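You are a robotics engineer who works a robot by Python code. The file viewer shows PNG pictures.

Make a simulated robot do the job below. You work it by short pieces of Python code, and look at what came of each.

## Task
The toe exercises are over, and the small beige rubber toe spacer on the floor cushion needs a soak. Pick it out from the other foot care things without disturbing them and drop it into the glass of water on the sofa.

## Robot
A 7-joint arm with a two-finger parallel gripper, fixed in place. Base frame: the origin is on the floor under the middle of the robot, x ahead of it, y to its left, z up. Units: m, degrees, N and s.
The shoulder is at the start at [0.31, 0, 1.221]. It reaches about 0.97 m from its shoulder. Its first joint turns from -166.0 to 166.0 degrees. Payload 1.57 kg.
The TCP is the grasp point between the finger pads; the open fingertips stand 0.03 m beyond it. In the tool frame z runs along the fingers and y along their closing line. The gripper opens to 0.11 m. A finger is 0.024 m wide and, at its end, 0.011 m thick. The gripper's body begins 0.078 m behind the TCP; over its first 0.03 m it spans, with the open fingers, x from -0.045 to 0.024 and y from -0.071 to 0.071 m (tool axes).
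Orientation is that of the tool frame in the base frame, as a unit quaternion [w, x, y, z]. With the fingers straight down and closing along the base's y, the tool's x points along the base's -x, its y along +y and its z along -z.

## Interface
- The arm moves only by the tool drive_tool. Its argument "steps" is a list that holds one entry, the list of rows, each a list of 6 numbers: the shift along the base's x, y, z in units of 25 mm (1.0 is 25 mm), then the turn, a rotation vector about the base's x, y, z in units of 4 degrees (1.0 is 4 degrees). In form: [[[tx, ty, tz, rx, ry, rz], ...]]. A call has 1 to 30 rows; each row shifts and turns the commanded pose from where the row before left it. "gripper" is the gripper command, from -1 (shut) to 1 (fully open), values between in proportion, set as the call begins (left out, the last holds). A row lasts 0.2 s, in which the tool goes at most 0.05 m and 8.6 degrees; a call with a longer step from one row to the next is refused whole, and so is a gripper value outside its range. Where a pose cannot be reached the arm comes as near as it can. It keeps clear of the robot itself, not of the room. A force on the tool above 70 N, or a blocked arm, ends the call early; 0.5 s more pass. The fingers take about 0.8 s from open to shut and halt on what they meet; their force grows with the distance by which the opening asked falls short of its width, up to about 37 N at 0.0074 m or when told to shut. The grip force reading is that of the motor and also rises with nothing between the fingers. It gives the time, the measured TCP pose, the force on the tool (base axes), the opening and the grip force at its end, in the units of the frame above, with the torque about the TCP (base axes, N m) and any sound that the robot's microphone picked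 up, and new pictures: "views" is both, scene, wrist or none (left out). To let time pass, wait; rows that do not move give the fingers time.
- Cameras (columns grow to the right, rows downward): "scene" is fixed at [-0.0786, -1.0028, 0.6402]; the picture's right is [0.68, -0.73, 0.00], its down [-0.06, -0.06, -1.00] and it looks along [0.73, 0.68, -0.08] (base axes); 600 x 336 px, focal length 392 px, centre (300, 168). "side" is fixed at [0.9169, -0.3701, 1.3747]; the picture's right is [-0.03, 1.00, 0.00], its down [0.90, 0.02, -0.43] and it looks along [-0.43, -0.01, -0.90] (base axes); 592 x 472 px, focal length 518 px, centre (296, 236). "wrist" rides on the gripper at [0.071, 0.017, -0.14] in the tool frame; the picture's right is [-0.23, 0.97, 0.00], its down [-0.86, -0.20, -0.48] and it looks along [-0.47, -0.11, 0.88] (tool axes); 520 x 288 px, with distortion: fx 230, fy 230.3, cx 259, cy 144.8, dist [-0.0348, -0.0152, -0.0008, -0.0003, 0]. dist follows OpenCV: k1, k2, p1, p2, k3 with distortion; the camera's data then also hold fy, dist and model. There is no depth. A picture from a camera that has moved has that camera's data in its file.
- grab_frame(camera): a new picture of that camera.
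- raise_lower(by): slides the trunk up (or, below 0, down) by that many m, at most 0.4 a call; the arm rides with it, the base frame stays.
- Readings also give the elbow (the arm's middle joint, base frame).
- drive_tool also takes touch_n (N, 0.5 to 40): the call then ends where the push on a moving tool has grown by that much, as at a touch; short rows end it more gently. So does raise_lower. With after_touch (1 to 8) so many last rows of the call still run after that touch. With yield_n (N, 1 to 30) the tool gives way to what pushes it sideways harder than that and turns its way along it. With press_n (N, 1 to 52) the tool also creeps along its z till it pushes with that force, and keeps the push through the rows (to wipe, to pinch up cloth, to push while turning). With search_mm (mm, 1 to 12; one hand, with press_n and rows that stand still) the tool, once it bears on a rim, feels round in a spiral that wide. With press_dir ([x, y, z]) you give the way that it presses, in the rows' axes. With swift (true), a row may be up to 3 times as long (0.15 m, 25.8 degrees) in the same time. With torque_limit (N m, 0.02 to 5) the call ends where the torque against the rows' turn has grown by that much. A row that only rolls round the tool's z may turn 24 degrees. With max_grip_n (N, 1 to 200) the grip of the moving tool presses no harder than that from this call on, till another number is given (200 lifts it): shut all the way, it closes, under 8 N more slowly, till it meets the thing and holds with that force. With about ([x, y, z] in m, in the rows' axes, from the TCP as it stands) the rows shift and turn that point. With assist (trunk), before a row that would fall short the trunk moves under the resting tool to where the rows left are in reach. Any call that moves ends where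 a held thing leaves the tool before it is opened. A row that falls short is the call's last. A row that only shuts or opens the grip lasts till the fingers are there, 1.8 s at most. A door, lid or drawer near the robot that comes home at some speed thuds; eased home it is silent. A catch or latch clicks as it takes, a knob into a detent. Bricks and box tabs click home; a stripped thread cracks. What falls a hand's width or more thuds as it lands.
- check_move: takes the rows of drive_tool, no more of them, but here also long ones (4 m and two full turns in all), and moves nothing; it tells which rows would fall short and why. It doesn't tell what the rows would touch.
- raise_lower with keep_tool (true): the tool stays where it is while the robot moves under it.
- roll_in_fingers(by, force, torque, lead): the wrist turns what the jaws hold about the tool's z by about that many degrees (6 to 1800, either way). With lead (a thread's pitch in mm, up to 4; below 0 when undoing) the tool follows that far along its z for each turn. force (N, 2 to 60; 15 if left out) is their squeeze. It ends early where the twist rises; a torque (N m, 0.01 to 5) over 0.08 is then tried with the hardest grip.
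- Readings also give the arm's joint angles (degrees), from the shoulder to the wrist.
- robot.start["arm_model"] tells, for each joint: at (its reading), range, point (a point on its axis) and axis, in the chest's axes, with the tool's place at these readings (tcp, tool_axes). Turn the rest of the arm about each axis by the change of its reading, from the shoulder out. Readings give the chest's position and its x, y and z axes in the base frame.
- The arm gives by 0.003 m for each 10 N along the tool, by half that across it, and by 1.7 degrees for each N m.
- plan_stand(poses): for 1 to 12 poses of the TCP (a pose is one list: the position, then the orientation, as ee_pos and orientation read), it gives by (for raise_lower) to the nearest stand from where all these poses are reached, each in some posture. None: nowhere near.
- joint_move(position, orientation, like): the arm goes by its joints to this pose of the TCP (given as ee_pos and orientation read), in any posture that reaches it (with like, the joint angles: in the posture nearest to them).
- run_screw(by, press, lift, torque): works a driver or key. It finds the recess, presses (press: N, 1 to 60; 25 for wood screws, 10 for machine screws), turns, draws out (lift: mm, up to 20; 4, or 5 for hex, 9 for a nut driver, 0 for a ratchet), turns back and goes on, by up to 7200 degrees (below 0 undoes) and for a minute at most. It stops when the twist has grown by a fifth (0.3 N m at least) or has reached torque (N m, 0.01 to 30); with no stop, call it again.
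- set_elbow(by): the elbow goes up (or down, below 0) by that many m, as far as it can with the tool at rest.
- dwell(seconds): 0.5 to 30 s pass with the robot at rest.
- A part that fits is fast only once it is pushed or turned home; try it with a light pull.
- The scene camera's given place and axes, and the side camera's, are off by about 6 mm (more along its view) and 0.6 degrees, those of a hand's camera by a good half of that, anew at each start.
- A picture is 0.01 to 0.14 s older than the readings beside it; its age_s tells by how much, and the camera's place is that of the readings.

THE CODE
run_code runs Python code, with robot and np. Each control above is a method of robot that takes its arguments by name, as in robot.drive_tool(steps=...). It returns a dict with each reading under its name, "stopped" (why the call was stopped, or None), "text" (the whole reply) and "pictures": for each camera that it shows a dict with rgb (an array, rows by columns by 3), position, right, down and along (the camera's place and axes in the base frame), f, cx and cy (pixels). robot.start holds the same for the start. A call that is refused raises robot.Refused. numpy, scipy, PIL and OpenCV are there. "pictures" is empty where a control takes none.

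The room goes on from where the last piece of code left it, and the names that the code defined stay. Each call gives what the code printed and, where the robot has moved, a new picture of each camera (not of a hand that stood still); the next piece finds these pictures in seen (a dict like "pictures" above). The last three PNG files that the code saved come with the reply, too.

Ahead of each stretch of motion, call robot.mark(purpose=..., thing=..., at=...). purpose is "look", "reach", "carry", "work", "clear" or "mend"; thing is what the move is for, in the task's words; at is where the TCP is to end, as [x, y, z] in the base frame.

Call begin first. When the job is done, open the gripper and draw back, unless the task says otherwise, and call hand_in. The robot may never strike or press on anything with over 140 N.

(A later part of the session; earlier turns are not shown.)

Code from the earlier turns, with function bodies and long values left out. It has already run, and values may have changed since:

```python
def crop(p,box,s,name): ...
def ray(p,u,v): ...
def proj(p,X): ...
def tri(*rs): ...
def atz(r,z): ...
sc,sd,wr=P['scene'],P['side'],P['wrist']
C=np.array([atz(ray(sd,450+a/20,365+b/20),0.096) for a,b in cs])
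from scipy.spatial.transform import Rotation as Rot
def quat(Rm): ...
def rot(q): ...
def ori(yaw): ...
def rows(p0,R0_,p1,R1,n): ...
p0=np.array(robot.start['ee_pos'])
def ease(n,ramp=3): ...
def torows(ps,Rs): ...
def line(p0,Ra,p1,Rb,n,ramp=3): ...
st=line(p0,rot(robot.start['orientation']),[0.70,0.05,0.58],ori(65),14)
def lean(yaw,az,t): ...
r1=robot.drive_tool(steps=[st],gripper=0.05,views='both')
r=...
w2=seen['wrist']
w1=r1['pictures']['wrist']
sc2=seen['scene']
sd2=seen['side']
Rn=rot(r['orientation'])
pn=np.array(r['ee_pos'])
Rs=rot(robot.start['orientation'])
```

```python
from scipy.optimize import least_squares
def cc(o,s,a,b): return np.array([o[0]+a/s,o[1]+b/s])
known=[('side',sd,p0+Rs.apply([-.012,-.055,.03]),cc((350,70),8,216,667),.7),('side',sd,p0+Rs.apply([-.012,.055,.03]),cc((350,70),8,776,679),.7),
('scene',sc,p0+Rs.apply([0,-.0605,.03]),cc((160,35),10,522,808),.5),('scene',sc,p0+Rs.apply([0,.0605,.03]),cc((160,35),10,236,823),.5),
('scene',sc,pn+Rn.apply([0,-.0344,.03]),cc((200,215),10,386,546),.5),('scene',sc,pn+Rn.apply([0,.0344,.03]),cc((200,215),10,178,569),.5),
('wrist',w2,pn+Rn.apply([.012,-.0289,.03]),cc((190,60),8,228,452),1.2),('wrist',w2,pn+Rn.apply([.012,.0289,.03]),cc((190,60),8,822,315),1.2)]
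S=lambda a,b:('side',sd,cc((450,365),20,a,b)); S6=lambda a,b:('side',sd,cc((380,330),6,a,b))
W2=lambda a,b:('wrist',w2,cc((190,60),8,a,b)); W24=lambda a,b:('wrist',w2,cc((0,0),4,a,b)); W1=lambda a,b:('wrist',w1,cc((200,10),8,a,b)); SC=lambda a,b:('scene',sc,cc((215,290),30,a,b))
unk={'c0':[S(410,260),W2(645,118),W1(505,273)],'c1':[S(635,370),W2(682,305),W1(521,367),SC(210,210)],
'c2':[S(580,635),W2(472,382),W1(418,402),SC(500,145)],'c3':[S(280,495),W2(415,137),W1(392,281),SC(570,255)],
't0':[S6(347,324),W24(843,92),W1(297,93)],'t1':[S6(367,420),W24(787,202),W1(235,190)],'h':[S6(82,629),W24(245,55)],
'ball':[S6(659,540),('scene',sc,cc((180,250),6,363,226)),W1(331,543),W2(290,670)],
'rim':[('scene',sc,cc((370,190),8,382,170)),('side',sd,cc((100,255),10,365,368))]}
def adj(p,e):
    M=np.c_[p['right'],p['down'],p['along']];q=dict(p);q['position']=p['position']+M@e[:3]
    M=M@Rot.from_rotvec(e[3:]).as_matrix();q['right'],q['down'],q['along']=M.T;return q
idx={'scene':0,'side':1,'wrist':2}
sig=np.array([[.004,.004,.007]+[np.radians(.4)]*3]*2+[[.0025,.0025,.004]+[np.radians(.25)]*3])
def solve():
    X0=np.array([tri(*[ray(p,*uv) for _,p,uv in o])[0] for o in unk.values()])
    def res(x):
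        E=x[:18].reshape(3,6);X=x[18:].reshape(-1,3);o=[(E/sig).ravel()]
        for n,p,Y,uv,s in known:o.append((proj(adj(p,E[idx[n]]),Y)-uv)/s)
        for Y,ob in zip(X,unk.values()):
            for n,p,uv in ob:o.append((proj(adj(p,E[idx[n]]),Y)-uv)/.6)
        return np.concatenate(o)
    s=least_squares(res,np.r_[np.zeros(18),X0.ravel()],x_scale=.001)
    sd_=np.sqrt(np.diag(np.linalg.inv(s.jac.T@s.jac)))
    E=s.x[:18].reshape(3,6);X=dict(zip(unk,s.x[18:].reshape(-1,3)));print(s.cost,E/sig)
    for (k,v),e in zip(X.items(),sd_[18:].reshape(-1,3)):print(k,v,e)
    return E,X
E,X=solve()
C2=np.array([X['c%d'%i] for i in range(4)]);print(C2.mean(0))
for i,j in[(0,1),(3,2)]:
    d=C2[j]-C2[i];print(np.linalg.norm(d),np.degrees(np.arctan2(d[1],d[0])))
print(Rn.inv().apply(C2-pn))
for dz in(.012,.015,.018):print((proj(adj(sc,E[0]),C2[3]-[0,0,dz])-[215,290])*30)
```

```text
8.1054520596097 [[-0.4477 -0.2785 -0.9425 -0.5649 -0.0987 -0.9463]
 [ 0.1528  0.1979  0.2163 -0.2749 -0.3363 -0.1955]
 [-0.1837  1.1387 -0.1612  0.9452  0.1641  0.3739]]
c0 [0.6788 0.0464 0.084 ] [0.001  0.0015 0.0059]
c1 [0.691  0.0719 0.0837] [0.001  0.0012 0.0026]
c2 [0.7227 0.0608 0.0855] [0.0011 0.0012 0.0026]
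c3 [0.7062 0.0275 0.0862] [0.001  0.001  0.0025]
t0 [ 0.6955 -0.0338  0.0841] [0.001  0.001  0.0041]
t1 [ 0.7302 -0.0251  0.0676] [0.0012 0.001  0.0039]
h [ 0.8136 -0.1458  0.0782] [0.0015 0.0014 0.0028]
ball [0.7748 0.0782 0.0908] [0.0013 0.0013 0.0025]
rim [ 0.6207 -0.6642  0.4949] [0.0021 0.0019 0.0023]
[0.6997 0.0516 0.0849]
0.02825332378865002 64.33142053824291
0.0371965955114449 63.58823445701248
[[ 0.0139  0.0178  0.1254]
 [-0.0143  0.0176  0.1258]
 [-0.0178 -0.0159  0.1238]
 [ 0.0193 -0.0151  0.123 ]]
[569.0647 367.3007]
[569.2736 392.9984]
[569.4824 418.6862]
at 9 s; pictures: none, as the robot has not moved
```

```python
tg=[0.6997,0.0516,0.103]
robot.mark(purpose='reach',thing='small beige rubber toe spacer',at=tg)
print(robot.check_move(steps=[line(pn,Rn,tg,ori(64.3),5,1)])['text'])
r=robot.drive_tool(steps=[line(pn,Rn,[tg[0],tg[1],0.116],ori(64.3),6,2)]);print(r['text'])
if not r['stopped']:
    r=robot.drive_tool(steps=[line(r['ee_pos'],rot(r['orientation']),tg,ori(64.3),5,0)],touch_n=3);print(r['text'])
f=robot.grab_frame(camera='wrist')['pictures']['wrist'];crop(f,(190,60,330,170),8,'a.png')
f=robot.grab_frame(camera='scene')['pictures']['scene'];crop(f,(200,260,270,320),14,'b.png')
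```

```text
every row is in reach
clock: 10.4
ee_pos: [0.6992, 0.0496, 0.1159]
orientation: [0.001, -0.534, 0.845, -0.001]
ft_force: [-0.4, 0.0, 0.2]
wrist_torque: [0.0, 0.01, 0.02]
width: 0.0578
grasp_force: 0.0
joint angles: [2.0, 5.6, -10.9, 70.1, 1.0, -75.5, -56.2]
elbow: [0.3844, 0.0043, 0.4736]
joints allow a turn about the tool's z of: [230.0, -120.0]
trunk travel left (down, up): [-0.026, 0.584]
chest position: [0.3098, -0.0004, 0.8568]
chest axes: [[1.0, 0.0, -0.0005], [0.0, 1.0, -0.0002], [0.0005, 0.0002, 1.0]]
clock: 11.8
ee_pos: [0.7, 0.0533, 0.1041]
orientation: [0.0, -0.532, 0.847, 0.0]
ft_force: [0.0, 0.6, 0.9]
wrist_torque: [0.0, -0.04, -0.03]
width: 0.0578
grasp_force: 0.0
joint angles: [1.6, 6.5, -11.1, 66.6, 1.2, -72.9, -55.1]
elbow: [0.3901, 0.0032, 0.4776]
joints allow a turn about the tool's z of: [230.0, -120.0]
trunk travel left (down, up): [-0.026, 0.584]
chest position: [0.3098, -0.0004, 0.8568]
chest axes: [[1.0, 0.0, -0.0005], [0.0, 1.0, -0.0002], [0.0005, 0.0002, 1.0]]
at 12 s; pictures: scene, wrist, side, a.png, b.png
```

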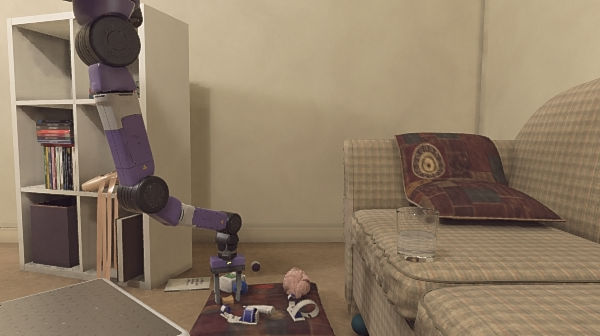

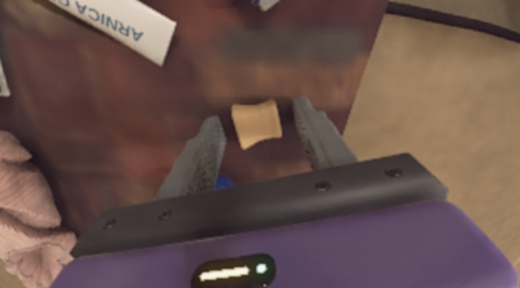

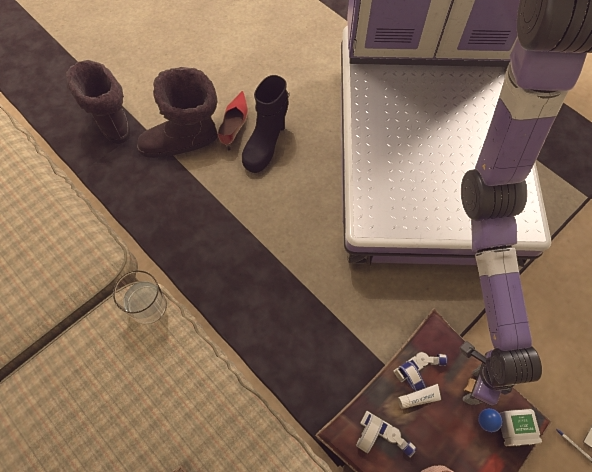

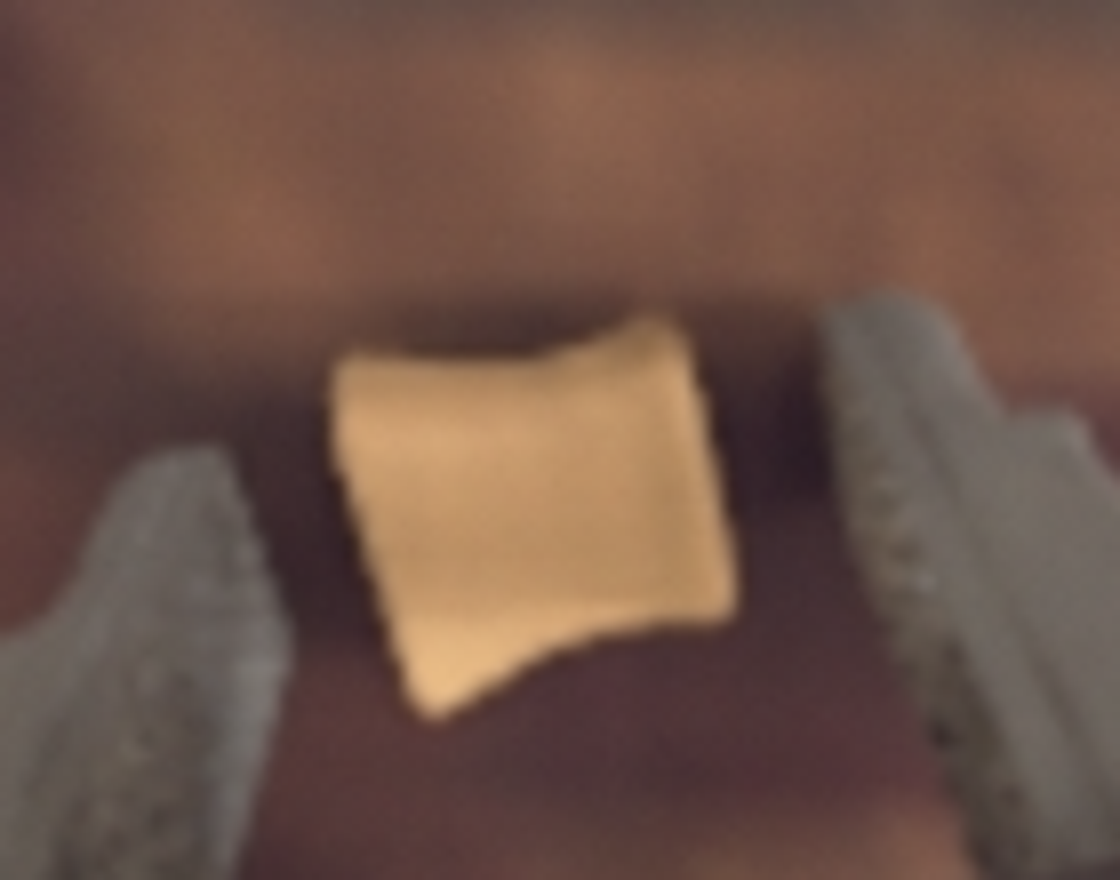

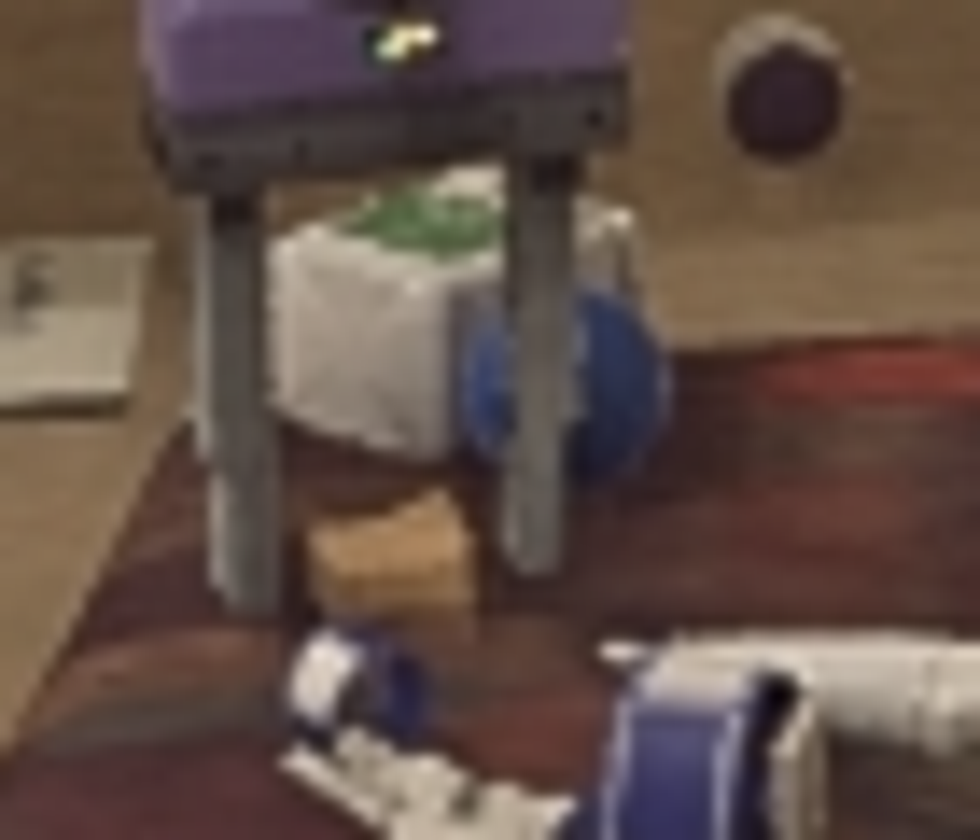

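```python
w3=seen['wrist'];W3=lambda a,b:('wrist',w3,cc((190,60),8,a,b))
unk['c1'].append(W3(740,620));unk['c2'].append(W3(422,728))
p3=np.array(r['ee_pos']);R3=rot(r['orientation'])
known+= [('scene',sc,p3+R3.apply([0,-.0344,.03]),cc((200,260),14,535,560),.5),('scene',sc,p3+R3.apply([0,.0344,.03]),cc((200,260),14,245,598),.5)]
E,X=solve()
print(R3.inv().apply(np.array([X['c%d'%i] for i in range(4)])-p3))
```

```text
9.81005440213511 [[-0.4443 -0.164  -0.6676 -0.4519 -0.1641 -0.9691]
 [ 0.1543  0.1749  0.3803 -0.2682 -0.2863 -0.223 ]
 [-0.1841  1.1785 -0.2621  0.9751  0.1899  0.408 ]]
c0 [0.6785 0.0461 0.0855] [0.0009 0.0015 0.0058]
c1 [0.6909 0.0714 0.0855] [0.0008 0.0011 0.0022]
c2 [0.7223 0.0607 0.0867] [0.001  0.001  0.0021]
c3 [0.7059 0.0273 0.0877] [0.0009 0.001  0.0023]
t0 [ 0.6953 -0.0338  0.0854] [0.001 0.001 0.004]
t1 [ 0.7298 -0.0252  0.0689] [0.0012 0.001  0.0038]
h [ 0.8131 -0.1455  0.0791] [0.0014 0.0013 0.0026]
ball [0.7743 0.0779 0.0921] [0.0012 0.0012 0.0023]
rim [ 0.6205 -0.6634  0.4952] [0.002  0.0018 0.0022]
[[ 0.0158  0.0162  0.0186]
 [-0.0124  0.0161  0.0186]
 [-0.0163 -0.0169  0.0174]
 [ 0.0209 -0.0166  0.0164]]
at 12 s; pictures: none, as the robot has not moved
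```

```python
r=robot.drive_tool(steps=[[[0,0,0,0,0,0]]],gripper=-1,max_grip_n=12);print(r['text'])
f=robot.grab_frame(camera='wrist')['pictures']['wrist'];crop(f,(190,60,330,170),8,'a.png')
from math import comb
def bez(cp,t): n=len(cp)-1;return sum(comb(n,i)*(1-t)**(n-i)*t**i*np.array(c) for i,c in enumerate(cp))
G=X['rim'].copy()
def carry(pa,yawg,tilt,h,n=30):
    Rg=lean(yawg,-65,tilt);pg=G+[0,0,h]-Rg.apply([.002,0,.026])
    cp=[pa,pa+[0,0,.22],[0.73,-0.1,0.60],[0.68,-0.42,0.68],pg]
    T=np.linspace(0,1,400);B=np.array([bez(cp,t) for t in T]);L=np.r_[0,np.cumsum(np.linalg.norm(np.diff(B,axis=0),axis=1))]
    s=ease(n,3);ps=[np.array([np.interp(x*L[-1],L,B[:,k]) for k in range(3)]) for x in s]
    u=np.clip((s-.06)/.94,0,1);v=np.clip((s-.06)/.7,0,1)
    Rs_=[lean(64.3+(yawg-64.3)*a,np.degrees(np.arctan2(p[1],p[0]-.31)),tilt*b) for a,b,p in zip(u,v,ps)]
    return torows(ps,Rs_),ps,Rs_
pa=np.array(r['ee_pos'])
for yg in(-65,-40):
  for tl in(18,22):
    st,ps,Rs_=carry(pa,yg,tl,.07)
    print(yg,tl,np.linalg.norm(np.array(st)[:,:3],axis=1).max()*.025,np.linalg.norm(np.array(st)[:,3:],axis=1).max()*4,robot.check_move(steps=[st])['text'])
print(np.array(ps))
```

```text
clock: 14.1
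ee_pos: [0.6997, 0.0536, 0.1041]
orientation: [-0.001, -0.532, 0.847, 0.0]
ft_force: [0.7, 0.3, 0.5]
mean force: [0.0, -0.12, 0.08]
wrist_torque: [0.03, 0.01, 0.0]
width: 0.0315
grasp_force: 9.9
joint angles: [1.5, 6.6, -11.2, 66.5, 1.2, -73.0, -55.0]
elbow: [0.3912, 0.0062, 0.4757]
joints allow a turn about the tool's z of: [230.0, -120.0]
trunk travel left (down, up): [-0.026, 0.584]
chest position: [0.3098, -0.0004, 0.8568]
chest axes: [[1.0, 0.0, -0.0005], [0.0, 1.0, -0.0002], [0.0005, 0.0002, 1.0]]
-65 18 0.037452903922248044 5.182541030913911 every row is in reach
-65 22 0.03740206425445577 5.225441376149079 every row is in reach
-40 18 0.03743038616236275 4.21820366290112 every row is in reach
-40 22 0.037379616349351656 4.270847846538115 every row is in reach
[[ 0.6997  0.0536  0.1041]
 [ 0.6997  0.0535  0.1134]
 [ 0.6999  0.0527  0.1321]
 [ 0.7003  0.05    0.16  ]
 [ 0.7012  0.0439  0.1969]
 [ 0.7022  0.0349  0.2332]
 [ 0.7032  0.0234  0.2687]
 [ 0.7042  0.0093  0.3033]
 [ 0.705  -0.0072  0.3369]
 [ 0.7055 -0.0259  0.3692]
 [ 0.7057 -0.0469  0.4001]
 [ 0.7055 -0.07    0.4295]
 [ 0.7049 -0.095   0.4573]
 [ 0.7038 -0.1219  0.4832]
 [ 0.7021 -0.1505  0.5072]
 [ 0.7    -0.1807  0.5292]
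 [ 0.6972 -0.2123  0.549 ]
 [ 0.6939 -0.2451  0.5665]
 [ 0.6899 -0.279   0.5817]
 [ 0.6855 -0.3139  0.5946]
 [ 0.6804 -0.3494  0.6049]
 [ 0.6748 -0.3855  0.6128]
 [ 0.6687 -0.422   0.6182]
 [ 0.662  -0.4587  0.621 ]
 [ 0.6549 -0.4954  0.6213]
 [ 0.6473 -0.5319  0.6189]
 [ 0.6393 -0.5681  0.614 ]
 [ 0.631  -0.6037  0.6064]
 [ 0.6245 -0.63    0.599 ]
 [ 0.6201 -0.6472  0.5932]
 [ 0.6179 -0.6557  0.59  ]]
at 14 s; pictures: scene, wrist, side, a.png
```

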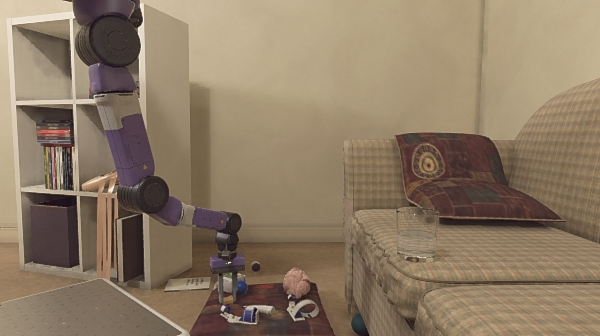

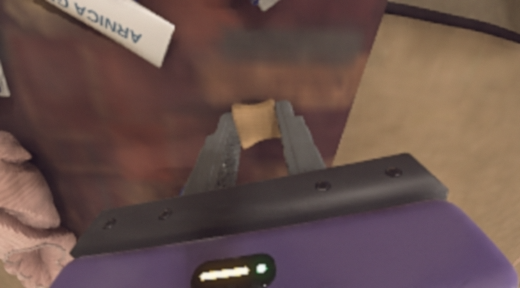

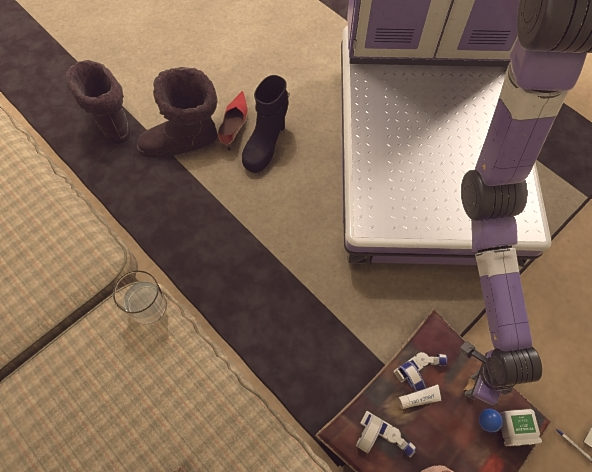

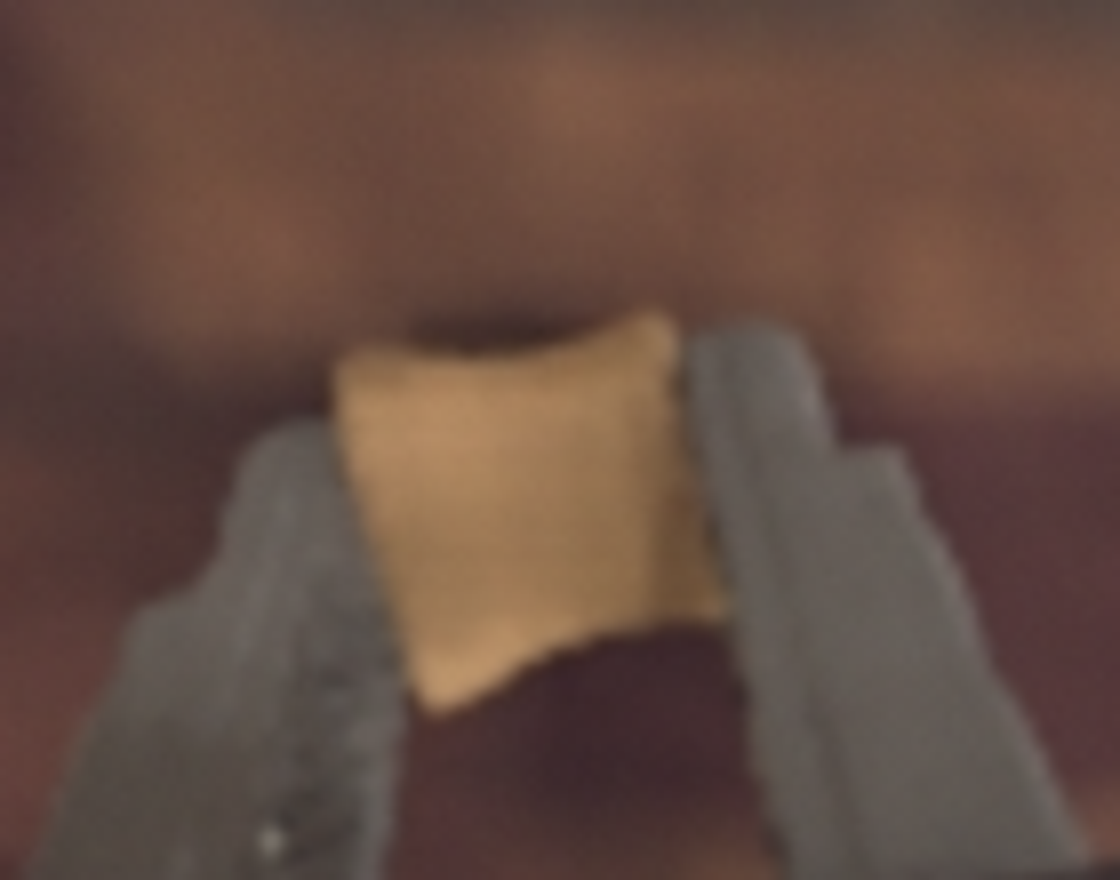

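```python
st,ps,Rs_=carry(pa,-60,20,.06)
c=robot.check_move(steps=[st])['text'];print(c)
if c.startswith('every'):
    robot.mark(purpose='carry',thing='small beige rubber toe spacer to the glass of water',at=[float(x) for x in ps[-1]])
    r=robot.drive_tool(steps=[st]);print(r['text'],ps[-1])
    f=robot.grab_frame(camera='wrist')['pictures']['wrist'];crop(f,(180,30,340,170),7,'a.png')
    f=robot.grab_frame(camera='scene')['pictures']['scene'];crop(f,(370,150,470,280),8,'b.png')
    f=robot.grab_frame(camera='side')['pictures']['side'];crop(f,(90,235,200,335),9,'c.png')
```

```text
every row is in reach
clock: 24.0
ee_pos: [0.618, -0.658, 0.5783]
orientation: [0.139, 0.493, 0.853, -0.1]
ft_force: [0.5, -0.1, 0.3]
wrist_torque: [0.0, 0.03, 0.04]
width: 0.0314
grasp_force: 9.9
joint angles: [94.0, 73.4, -70.1, 66.5, 55.8, -84.0, 26.9]
elbow: [0.3225, -0.3724, 0.7553]
joints allow a turn about the tool's z of: [200.0, -200.0]
trunk travel left (down, up): [-0.026, 0.584]
chest position: [0.3105, -0.0015, 0.8561]
chest axes: [[1.0, 0.0, -0.0004], [0.0, 1.0, 0.001], [0.0004, -0.001, 1.0]] [ 0.6177 -0.6569  0.5804]
at 24 s; pictures: scene, wrist, side, a.png, b.png, c.png
```

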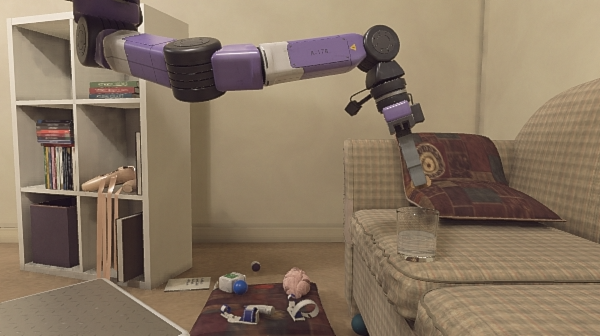

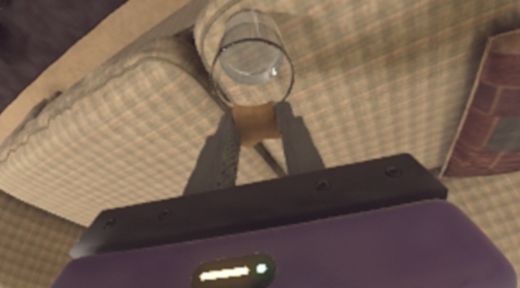

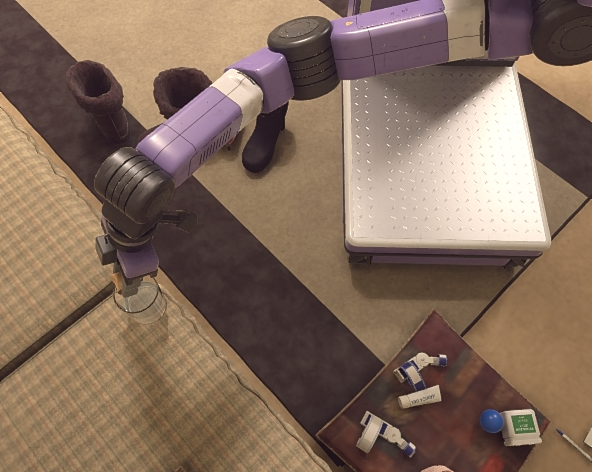

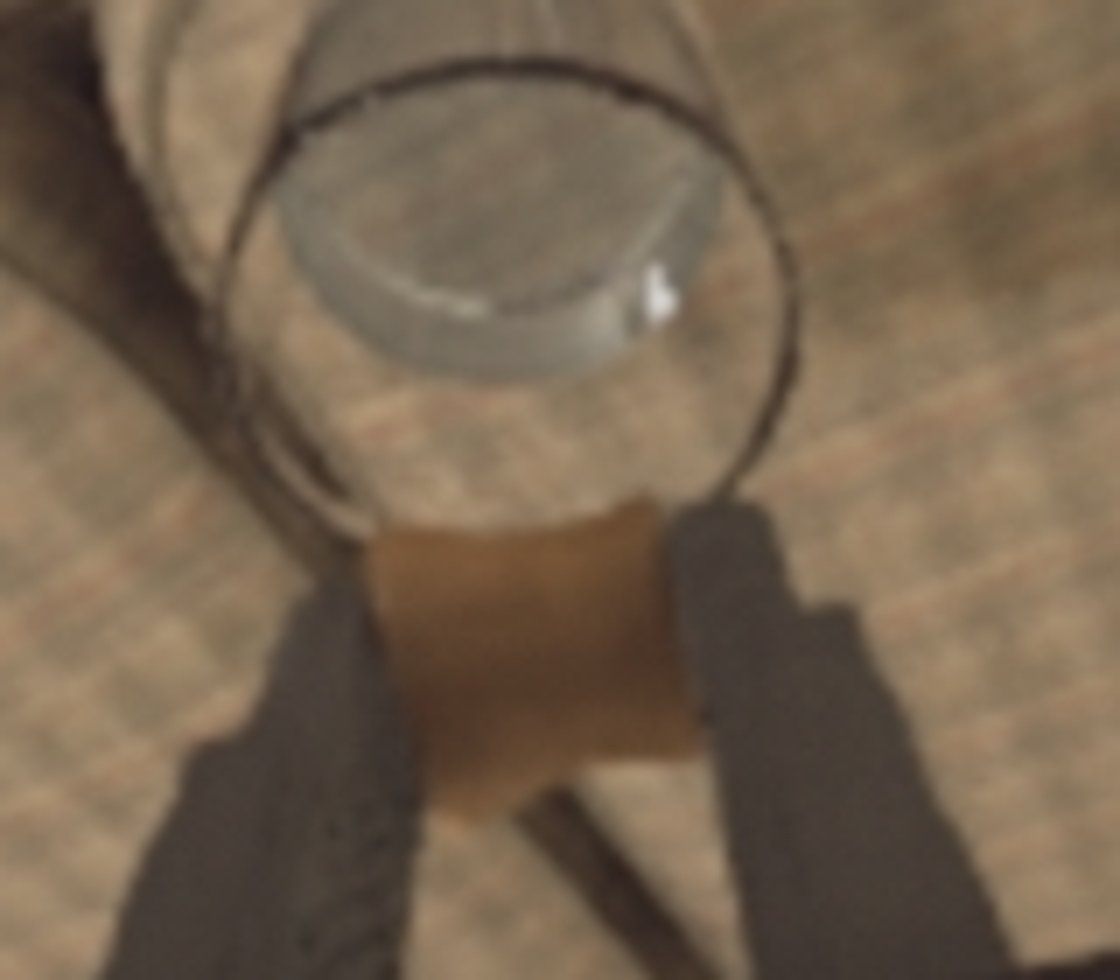

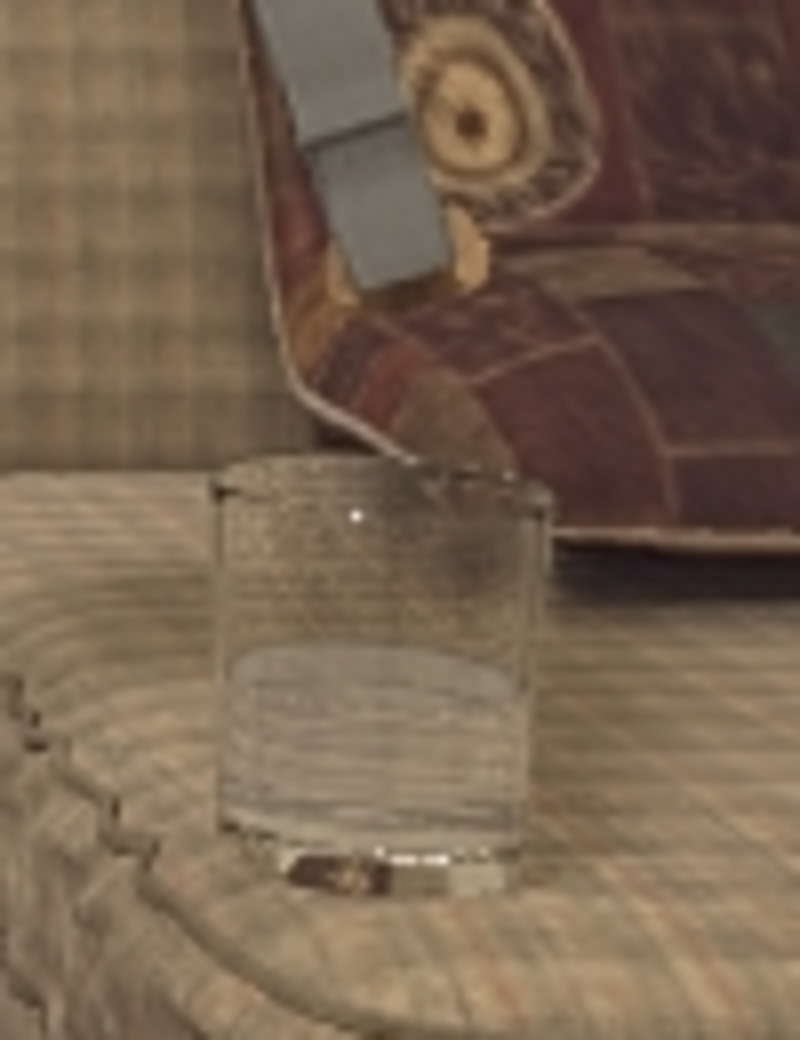

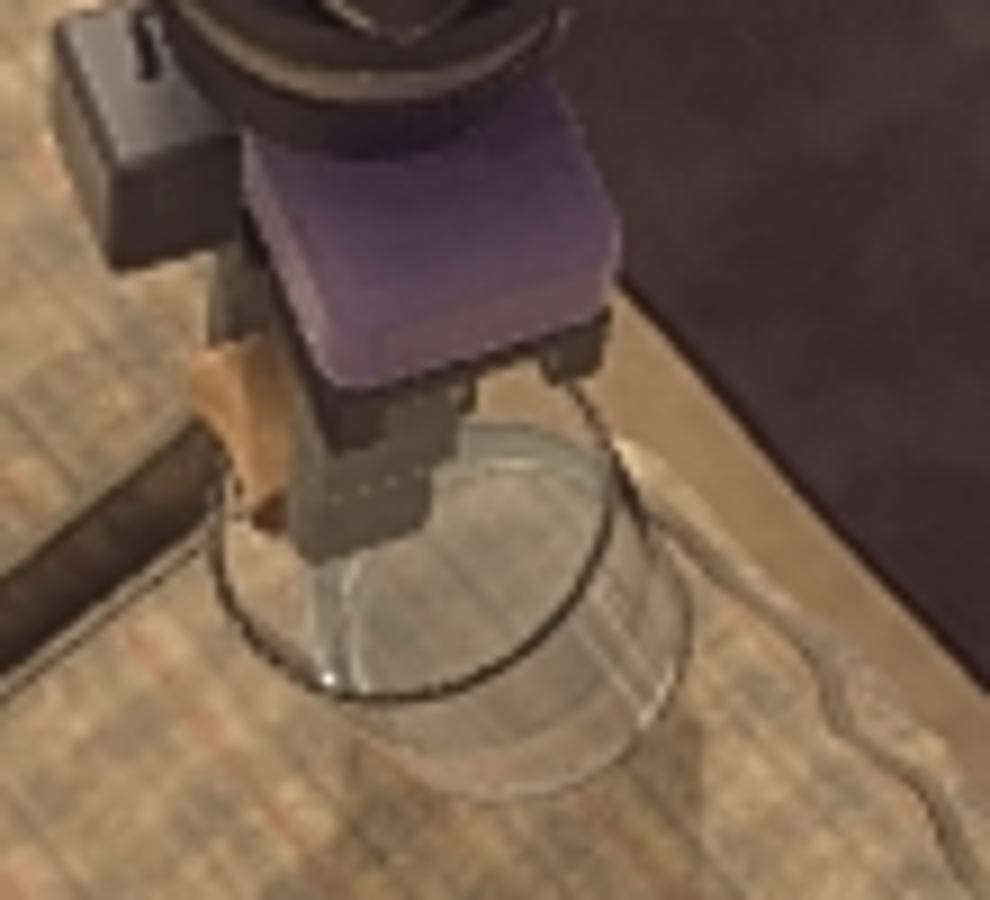

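```python
w4=adj(seen['wrist'],E[2]);p4=np.array(r['ee_pos']);R4=rot(r['orientation'])
pts=[(510,66),(635,92),(735,165),(793,310),(770,425),(730,488),(290,140),(232,245),(215,330),(245,440)]
for z in(.49,.495,.5):
    Rr=np.array([atz(ray(w4,180+a/7,30+b/7),z) for a,b in pts])
    A=np.c_[2*Rr[:,:2],np.ones(len(Rr))];s=np.linalg.lstsq(A,(Rr[:,:2]**2).sum(1),rcond=None)[0];print(z,s[:2],np.sqrt(s[2]+s[0]**2+s[1]**2))
so=p4+R4.apply([.002,0,.026]);print('spacer',so,(proj(adj(sc,E[0]),so)-[370,150])*8,(proj(adj(sc,E[0]),G)-[370,150])*8)
a=np.hstack([sd['rgb'][340:460,380:560],seen['side']['rgb'][340:460,380:560]]);crop(a,(0,0,360,120),4,'a.png')
def ballc(p):
    im=p['rgb'].astype(int)[400:440,470:510];m=(im[...,2]>im[...,0]+40);y,x=np.nonzero(m);return x.mean()+470,y.mean()+400
print(ballc(sd),ballc(sd2),ballc(seen['side']))
```

```text
0.49 [ 0.6177 -0.6677] 0.04081912835567552
0.495 [ 0.6167 -0.6647] 0.03979336937663956
0.5 [ 0.6157 -0.6617] 0.038767610397626696
spacer [ 0.6207 -0.6644  0.5532] [393.401 252.529] [381.501  490.0584]
(np.float64(489.6054794520548), np.float64(418.77260273972604)) (np.float64(489.91150442477874), np.float64(418.28908554572274)) (np.float64(491.6626865671642), np.float64(419.7194029850746))
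at 24 s; pictures: a.png
```

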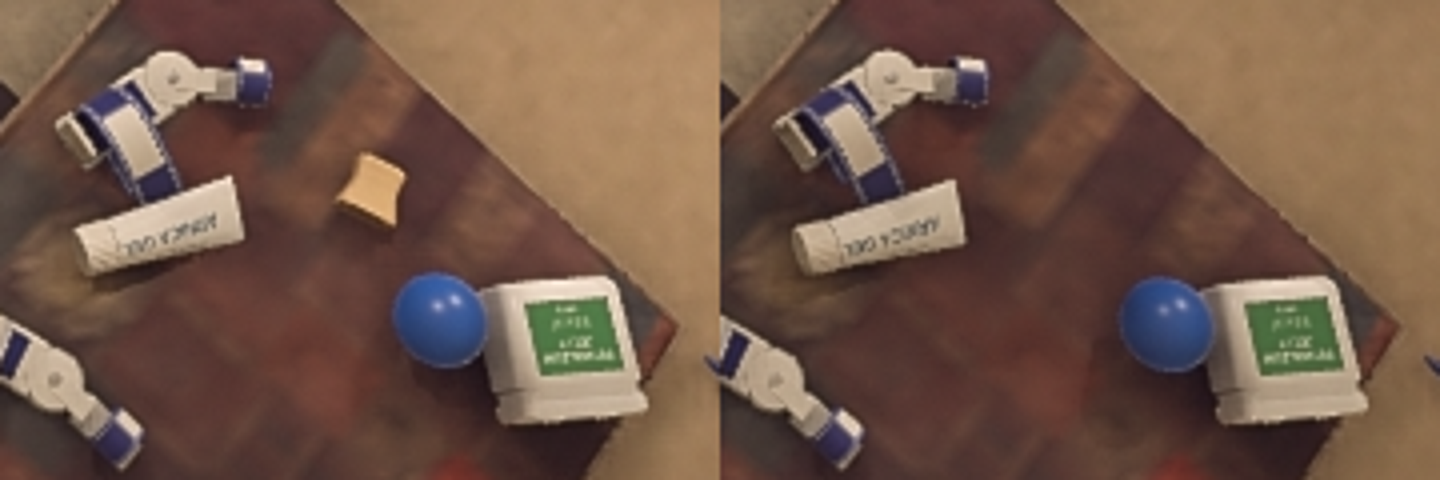

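```python
pr=p4+(np.array([0.6175,-0.662,0.507])-so)
st=line(p4,R4,pr,R4,5,1);c=robot.check_move(steps=[st])['text'];print(c)
if c.startswith('every'):
    robot.mark(purpose='carry',thing='small beige rubber toe spacer to the glass of water',at=[float(x) for x in pr])
    r=robot.drive_tool(steps=[st]);print(r['text'],pr)
    f=robot.grab_frame(camera='wrist')['pictures']['wrist'];crop(f,(180,40,340,180),7,'a.png')
    f=robot.grab_frame(camera='scene')['pictures']['scene'];crop(f,(370,150,470,280),8,'b.png')
    f=robot.grab_frame(camera='side')['pictures']['side'];crop(f,(90,235,200,335),9,'c.png')
```

```text
every row is in reach
clock: 25.5
ee_pos: [0.6144, -0.6533, 0.5324]
orientation: [0.139, 0.493, 0.853, -0.1]
ft_force: [-0.2, 0.2, 0.1]
wrist_torque: [-0.02, 0.0, -0.03]
width: 0.0314
grasp_force: 9.5
joint angles: [94.8, 70.5, -73.1, 66.0, 54.6, -79.9, 27.2]
elbow: [0.3151, -0.3661, 0.7352]
joints allow a turn about the tool's z of: [200.0, -200.0]
trunk travel left (down, up): [-0.026, 0.584]
chest position: [0.3099, -0.0004, 0.8568]
chest axes: [[1.0, 0.0, -0.0004], [0.0, 1.0, 0.001], [0.0004, -0.001, 1.0]] [ 0.6148 -0.6556  0.5321]
at 25 s; pictures: scene, wrist, side, a.png, b.png, c.png
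```

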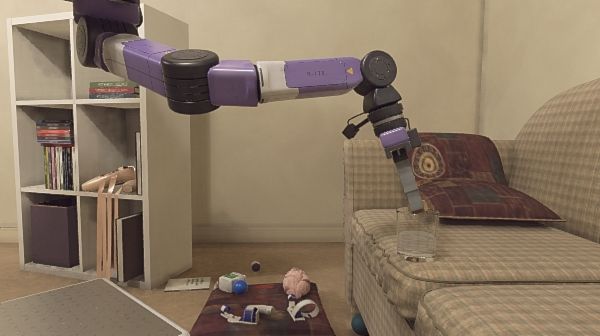

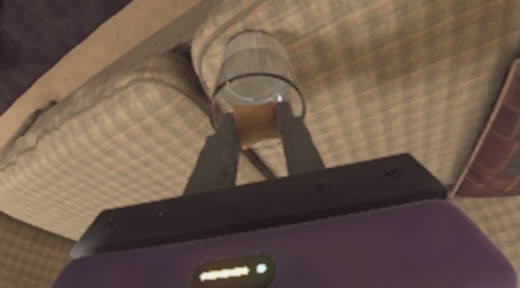

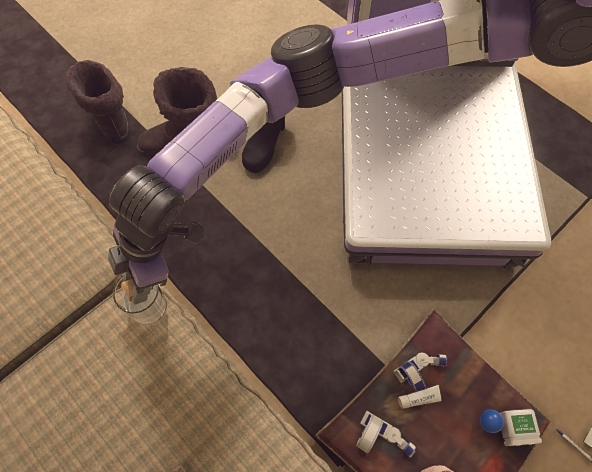

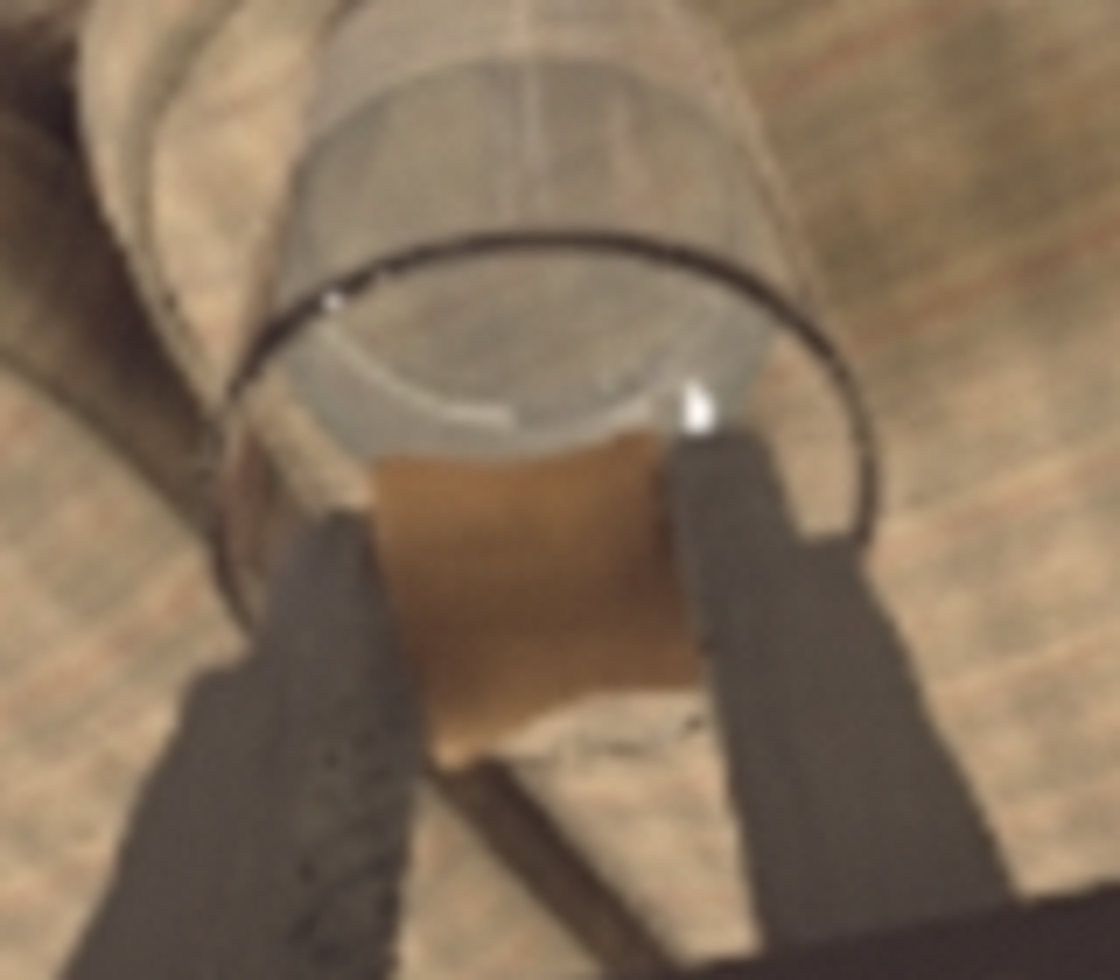

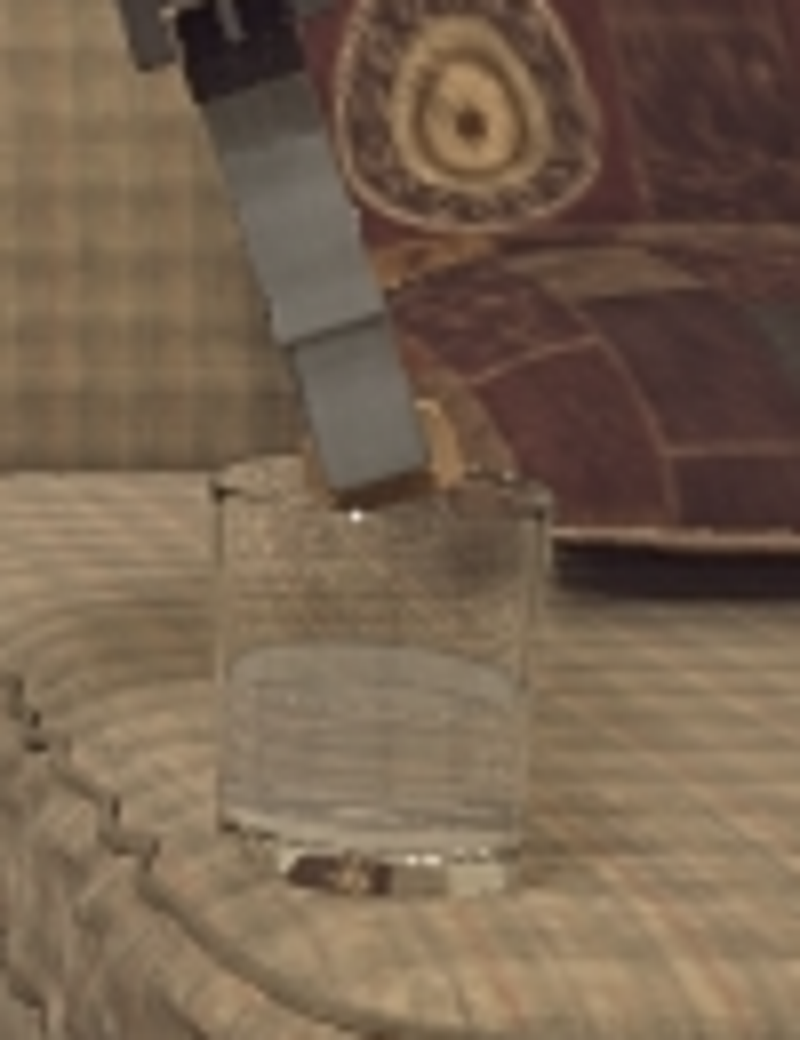

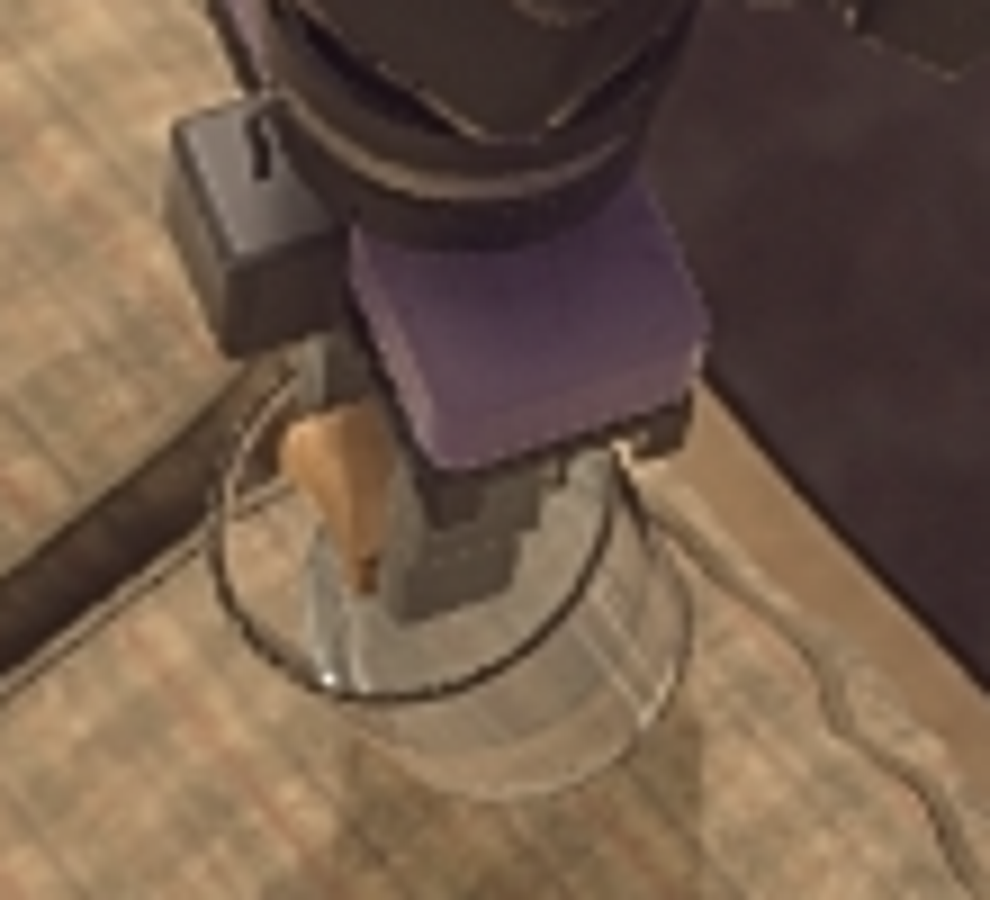

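```python
p5=np.array(r['ee_pos']);pe=p5+[-0.035,0.075,0.13]
robot.mark(purpose='clear',thing='small beige rubber toe spacer',at=[float(x) for x in pe])
r=robot.drive_tool(steps=[[[0,0,0,0,0,0]]*2],gripper=2*0.044/0.11-1);print(r['text'])
f=robot.grab_frame(camera='scene')['pictures']['scene'];crop(f,(370,150,470,280),8,'b.png')
s=ease(8,2);ps=[bez([p5,p5+[0,0,.09],pe],t) for t in s];st=torows(ps,[R4]*len(ps));print(robot.check_move(steps=[st])['text'])
```

```text
clock: 26.2
ee_pos: [0.6134, -0.6555, 0.5325]
orientation: [0.138, 0.493, 0.853, -0.099]
ft_force: [0.4, 0.0, 0.2]
mean force: [0.2, 0.51, -0.26]
wrist_torque: [0.03, -0.01, 0.0]
width: 0.0443
grasp_force: 0.1
joint angles: [94.6, 70.6, -73.0, 65.7, 54.6, -79.9, 27.1]
elbow: [0.3154, -0.3635, 0.7336]
joints allow a turn about the tool's z of: [200.0, -200.0]
trunk travel left (down, up): [-0.026, 0.584]
chest position: [0.3099, -0.0004, 0.8568]
chest axes: [[1.0, 0.0, -0.0004], [0.0, 1.0, 0.001], [0.0004, -0.001, 1.0]]
every row is in reach
at 26 s; pictures: scene, wrist, side, b.png
```

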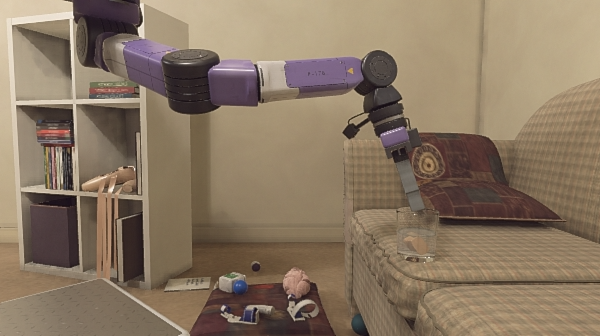

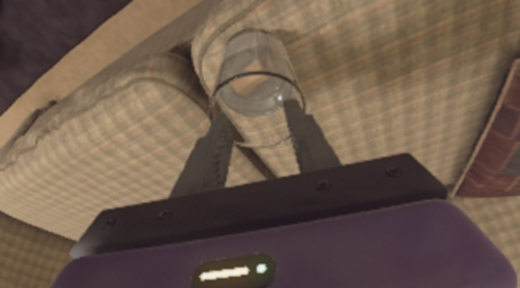

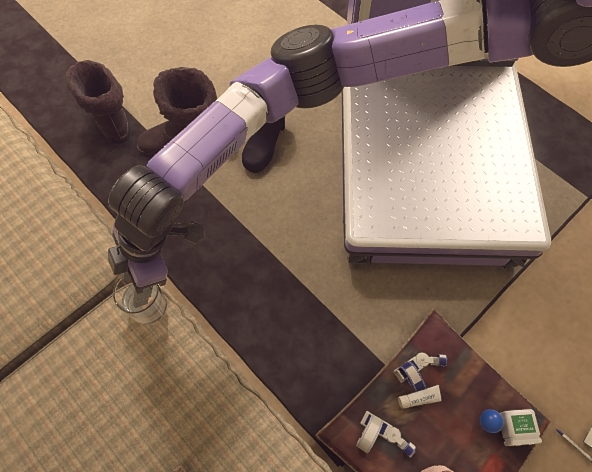

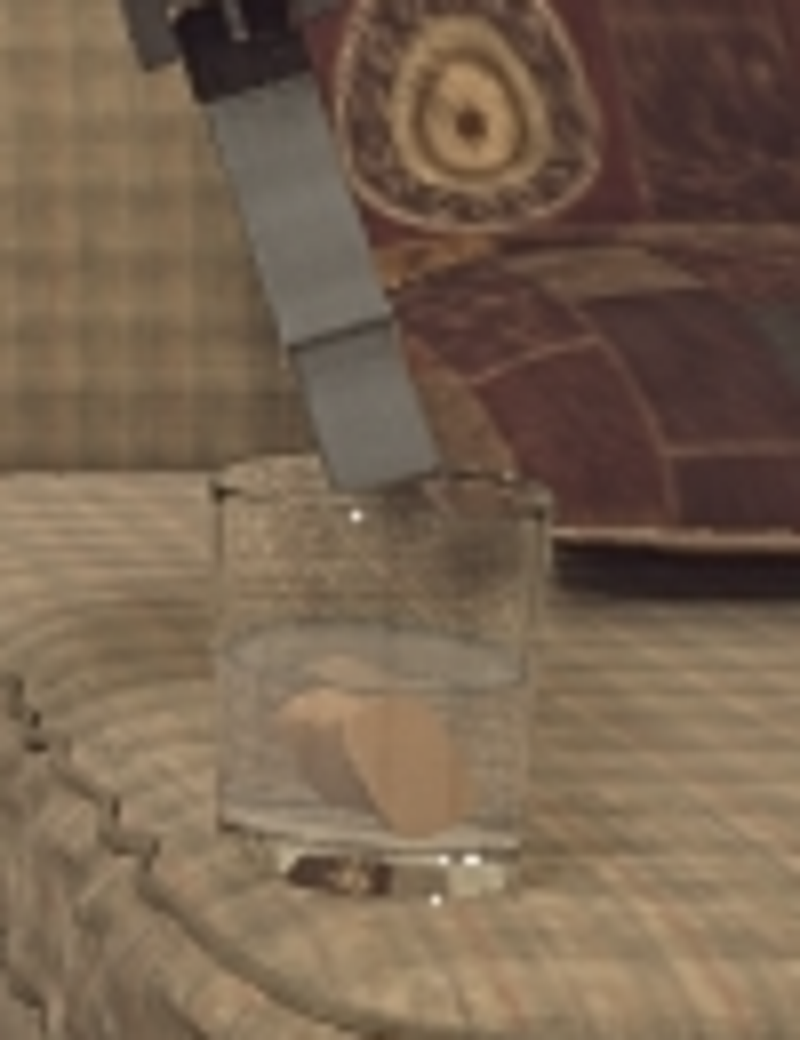

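```python
p5=np.array(r['ee_pos']);pm=p5+[-.003,.007,.04]
r=robot.drive_tool(steps=[line(p5,R4,pm,R4,2,0)])
r=robot.drive_tool(steps=[line(pm,R4,pe,R4,5,1)],gripper=1);print(r['text'])
f=robot.grab_frame(camera='scene')['pictures']['scene'];crop(np.hstack([sc['rgb'][190:280,370:470],f['rgb'][190:280,370:470]]),(0,0,200,90),7,'b.png')
g=robot.grab_frame(camera='side')['pictures']['side'];crop(np.hstack([sd['rgb'][330:472,340:560],g['rgb'][330:472,340:560]]),(0,0,440,142),3,'a.png');crop(g,(90,235,200,335),8,'c.png');print(ballc(sd),ballc(g))
```

```text
clock: 28.8
ee_pos: [0.5789, -0.5763, 0.6623]
orientation: [0.142, 0.492, 0.853, -0.101]
ft_force: [0.7, -0.4, 0.0]
wrist_torque: [0.01, -0.03, 0.0]
width: 0.1102
grasp_force: 0.1
joint angles: [104.4, 75.8, -68.5, 92.6, 60.8, -97.6, 38.9]
elbow: [0.2497, -0.3691, 0.7702]
joints allow a turn about the tool's z of: [140.0, -210.0]
trunk travel left (down, up): [-0.026, 0.584]
chest position: [0.3106, -0.0008, 0.8561]
chest axes: [[1.0, 0.0, -0.0003], [0.0, 1.0, 0.001], [0.0003, -0.001, 1.0]]
(np.float64(489.6054794520548), np.float64(418.77260273972604)) (np.float64(491.37254901960785), np.float64(419.8487394957983))
at 29 s; pictures: scene, wrist, side, b.png, a.png, c.png
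```

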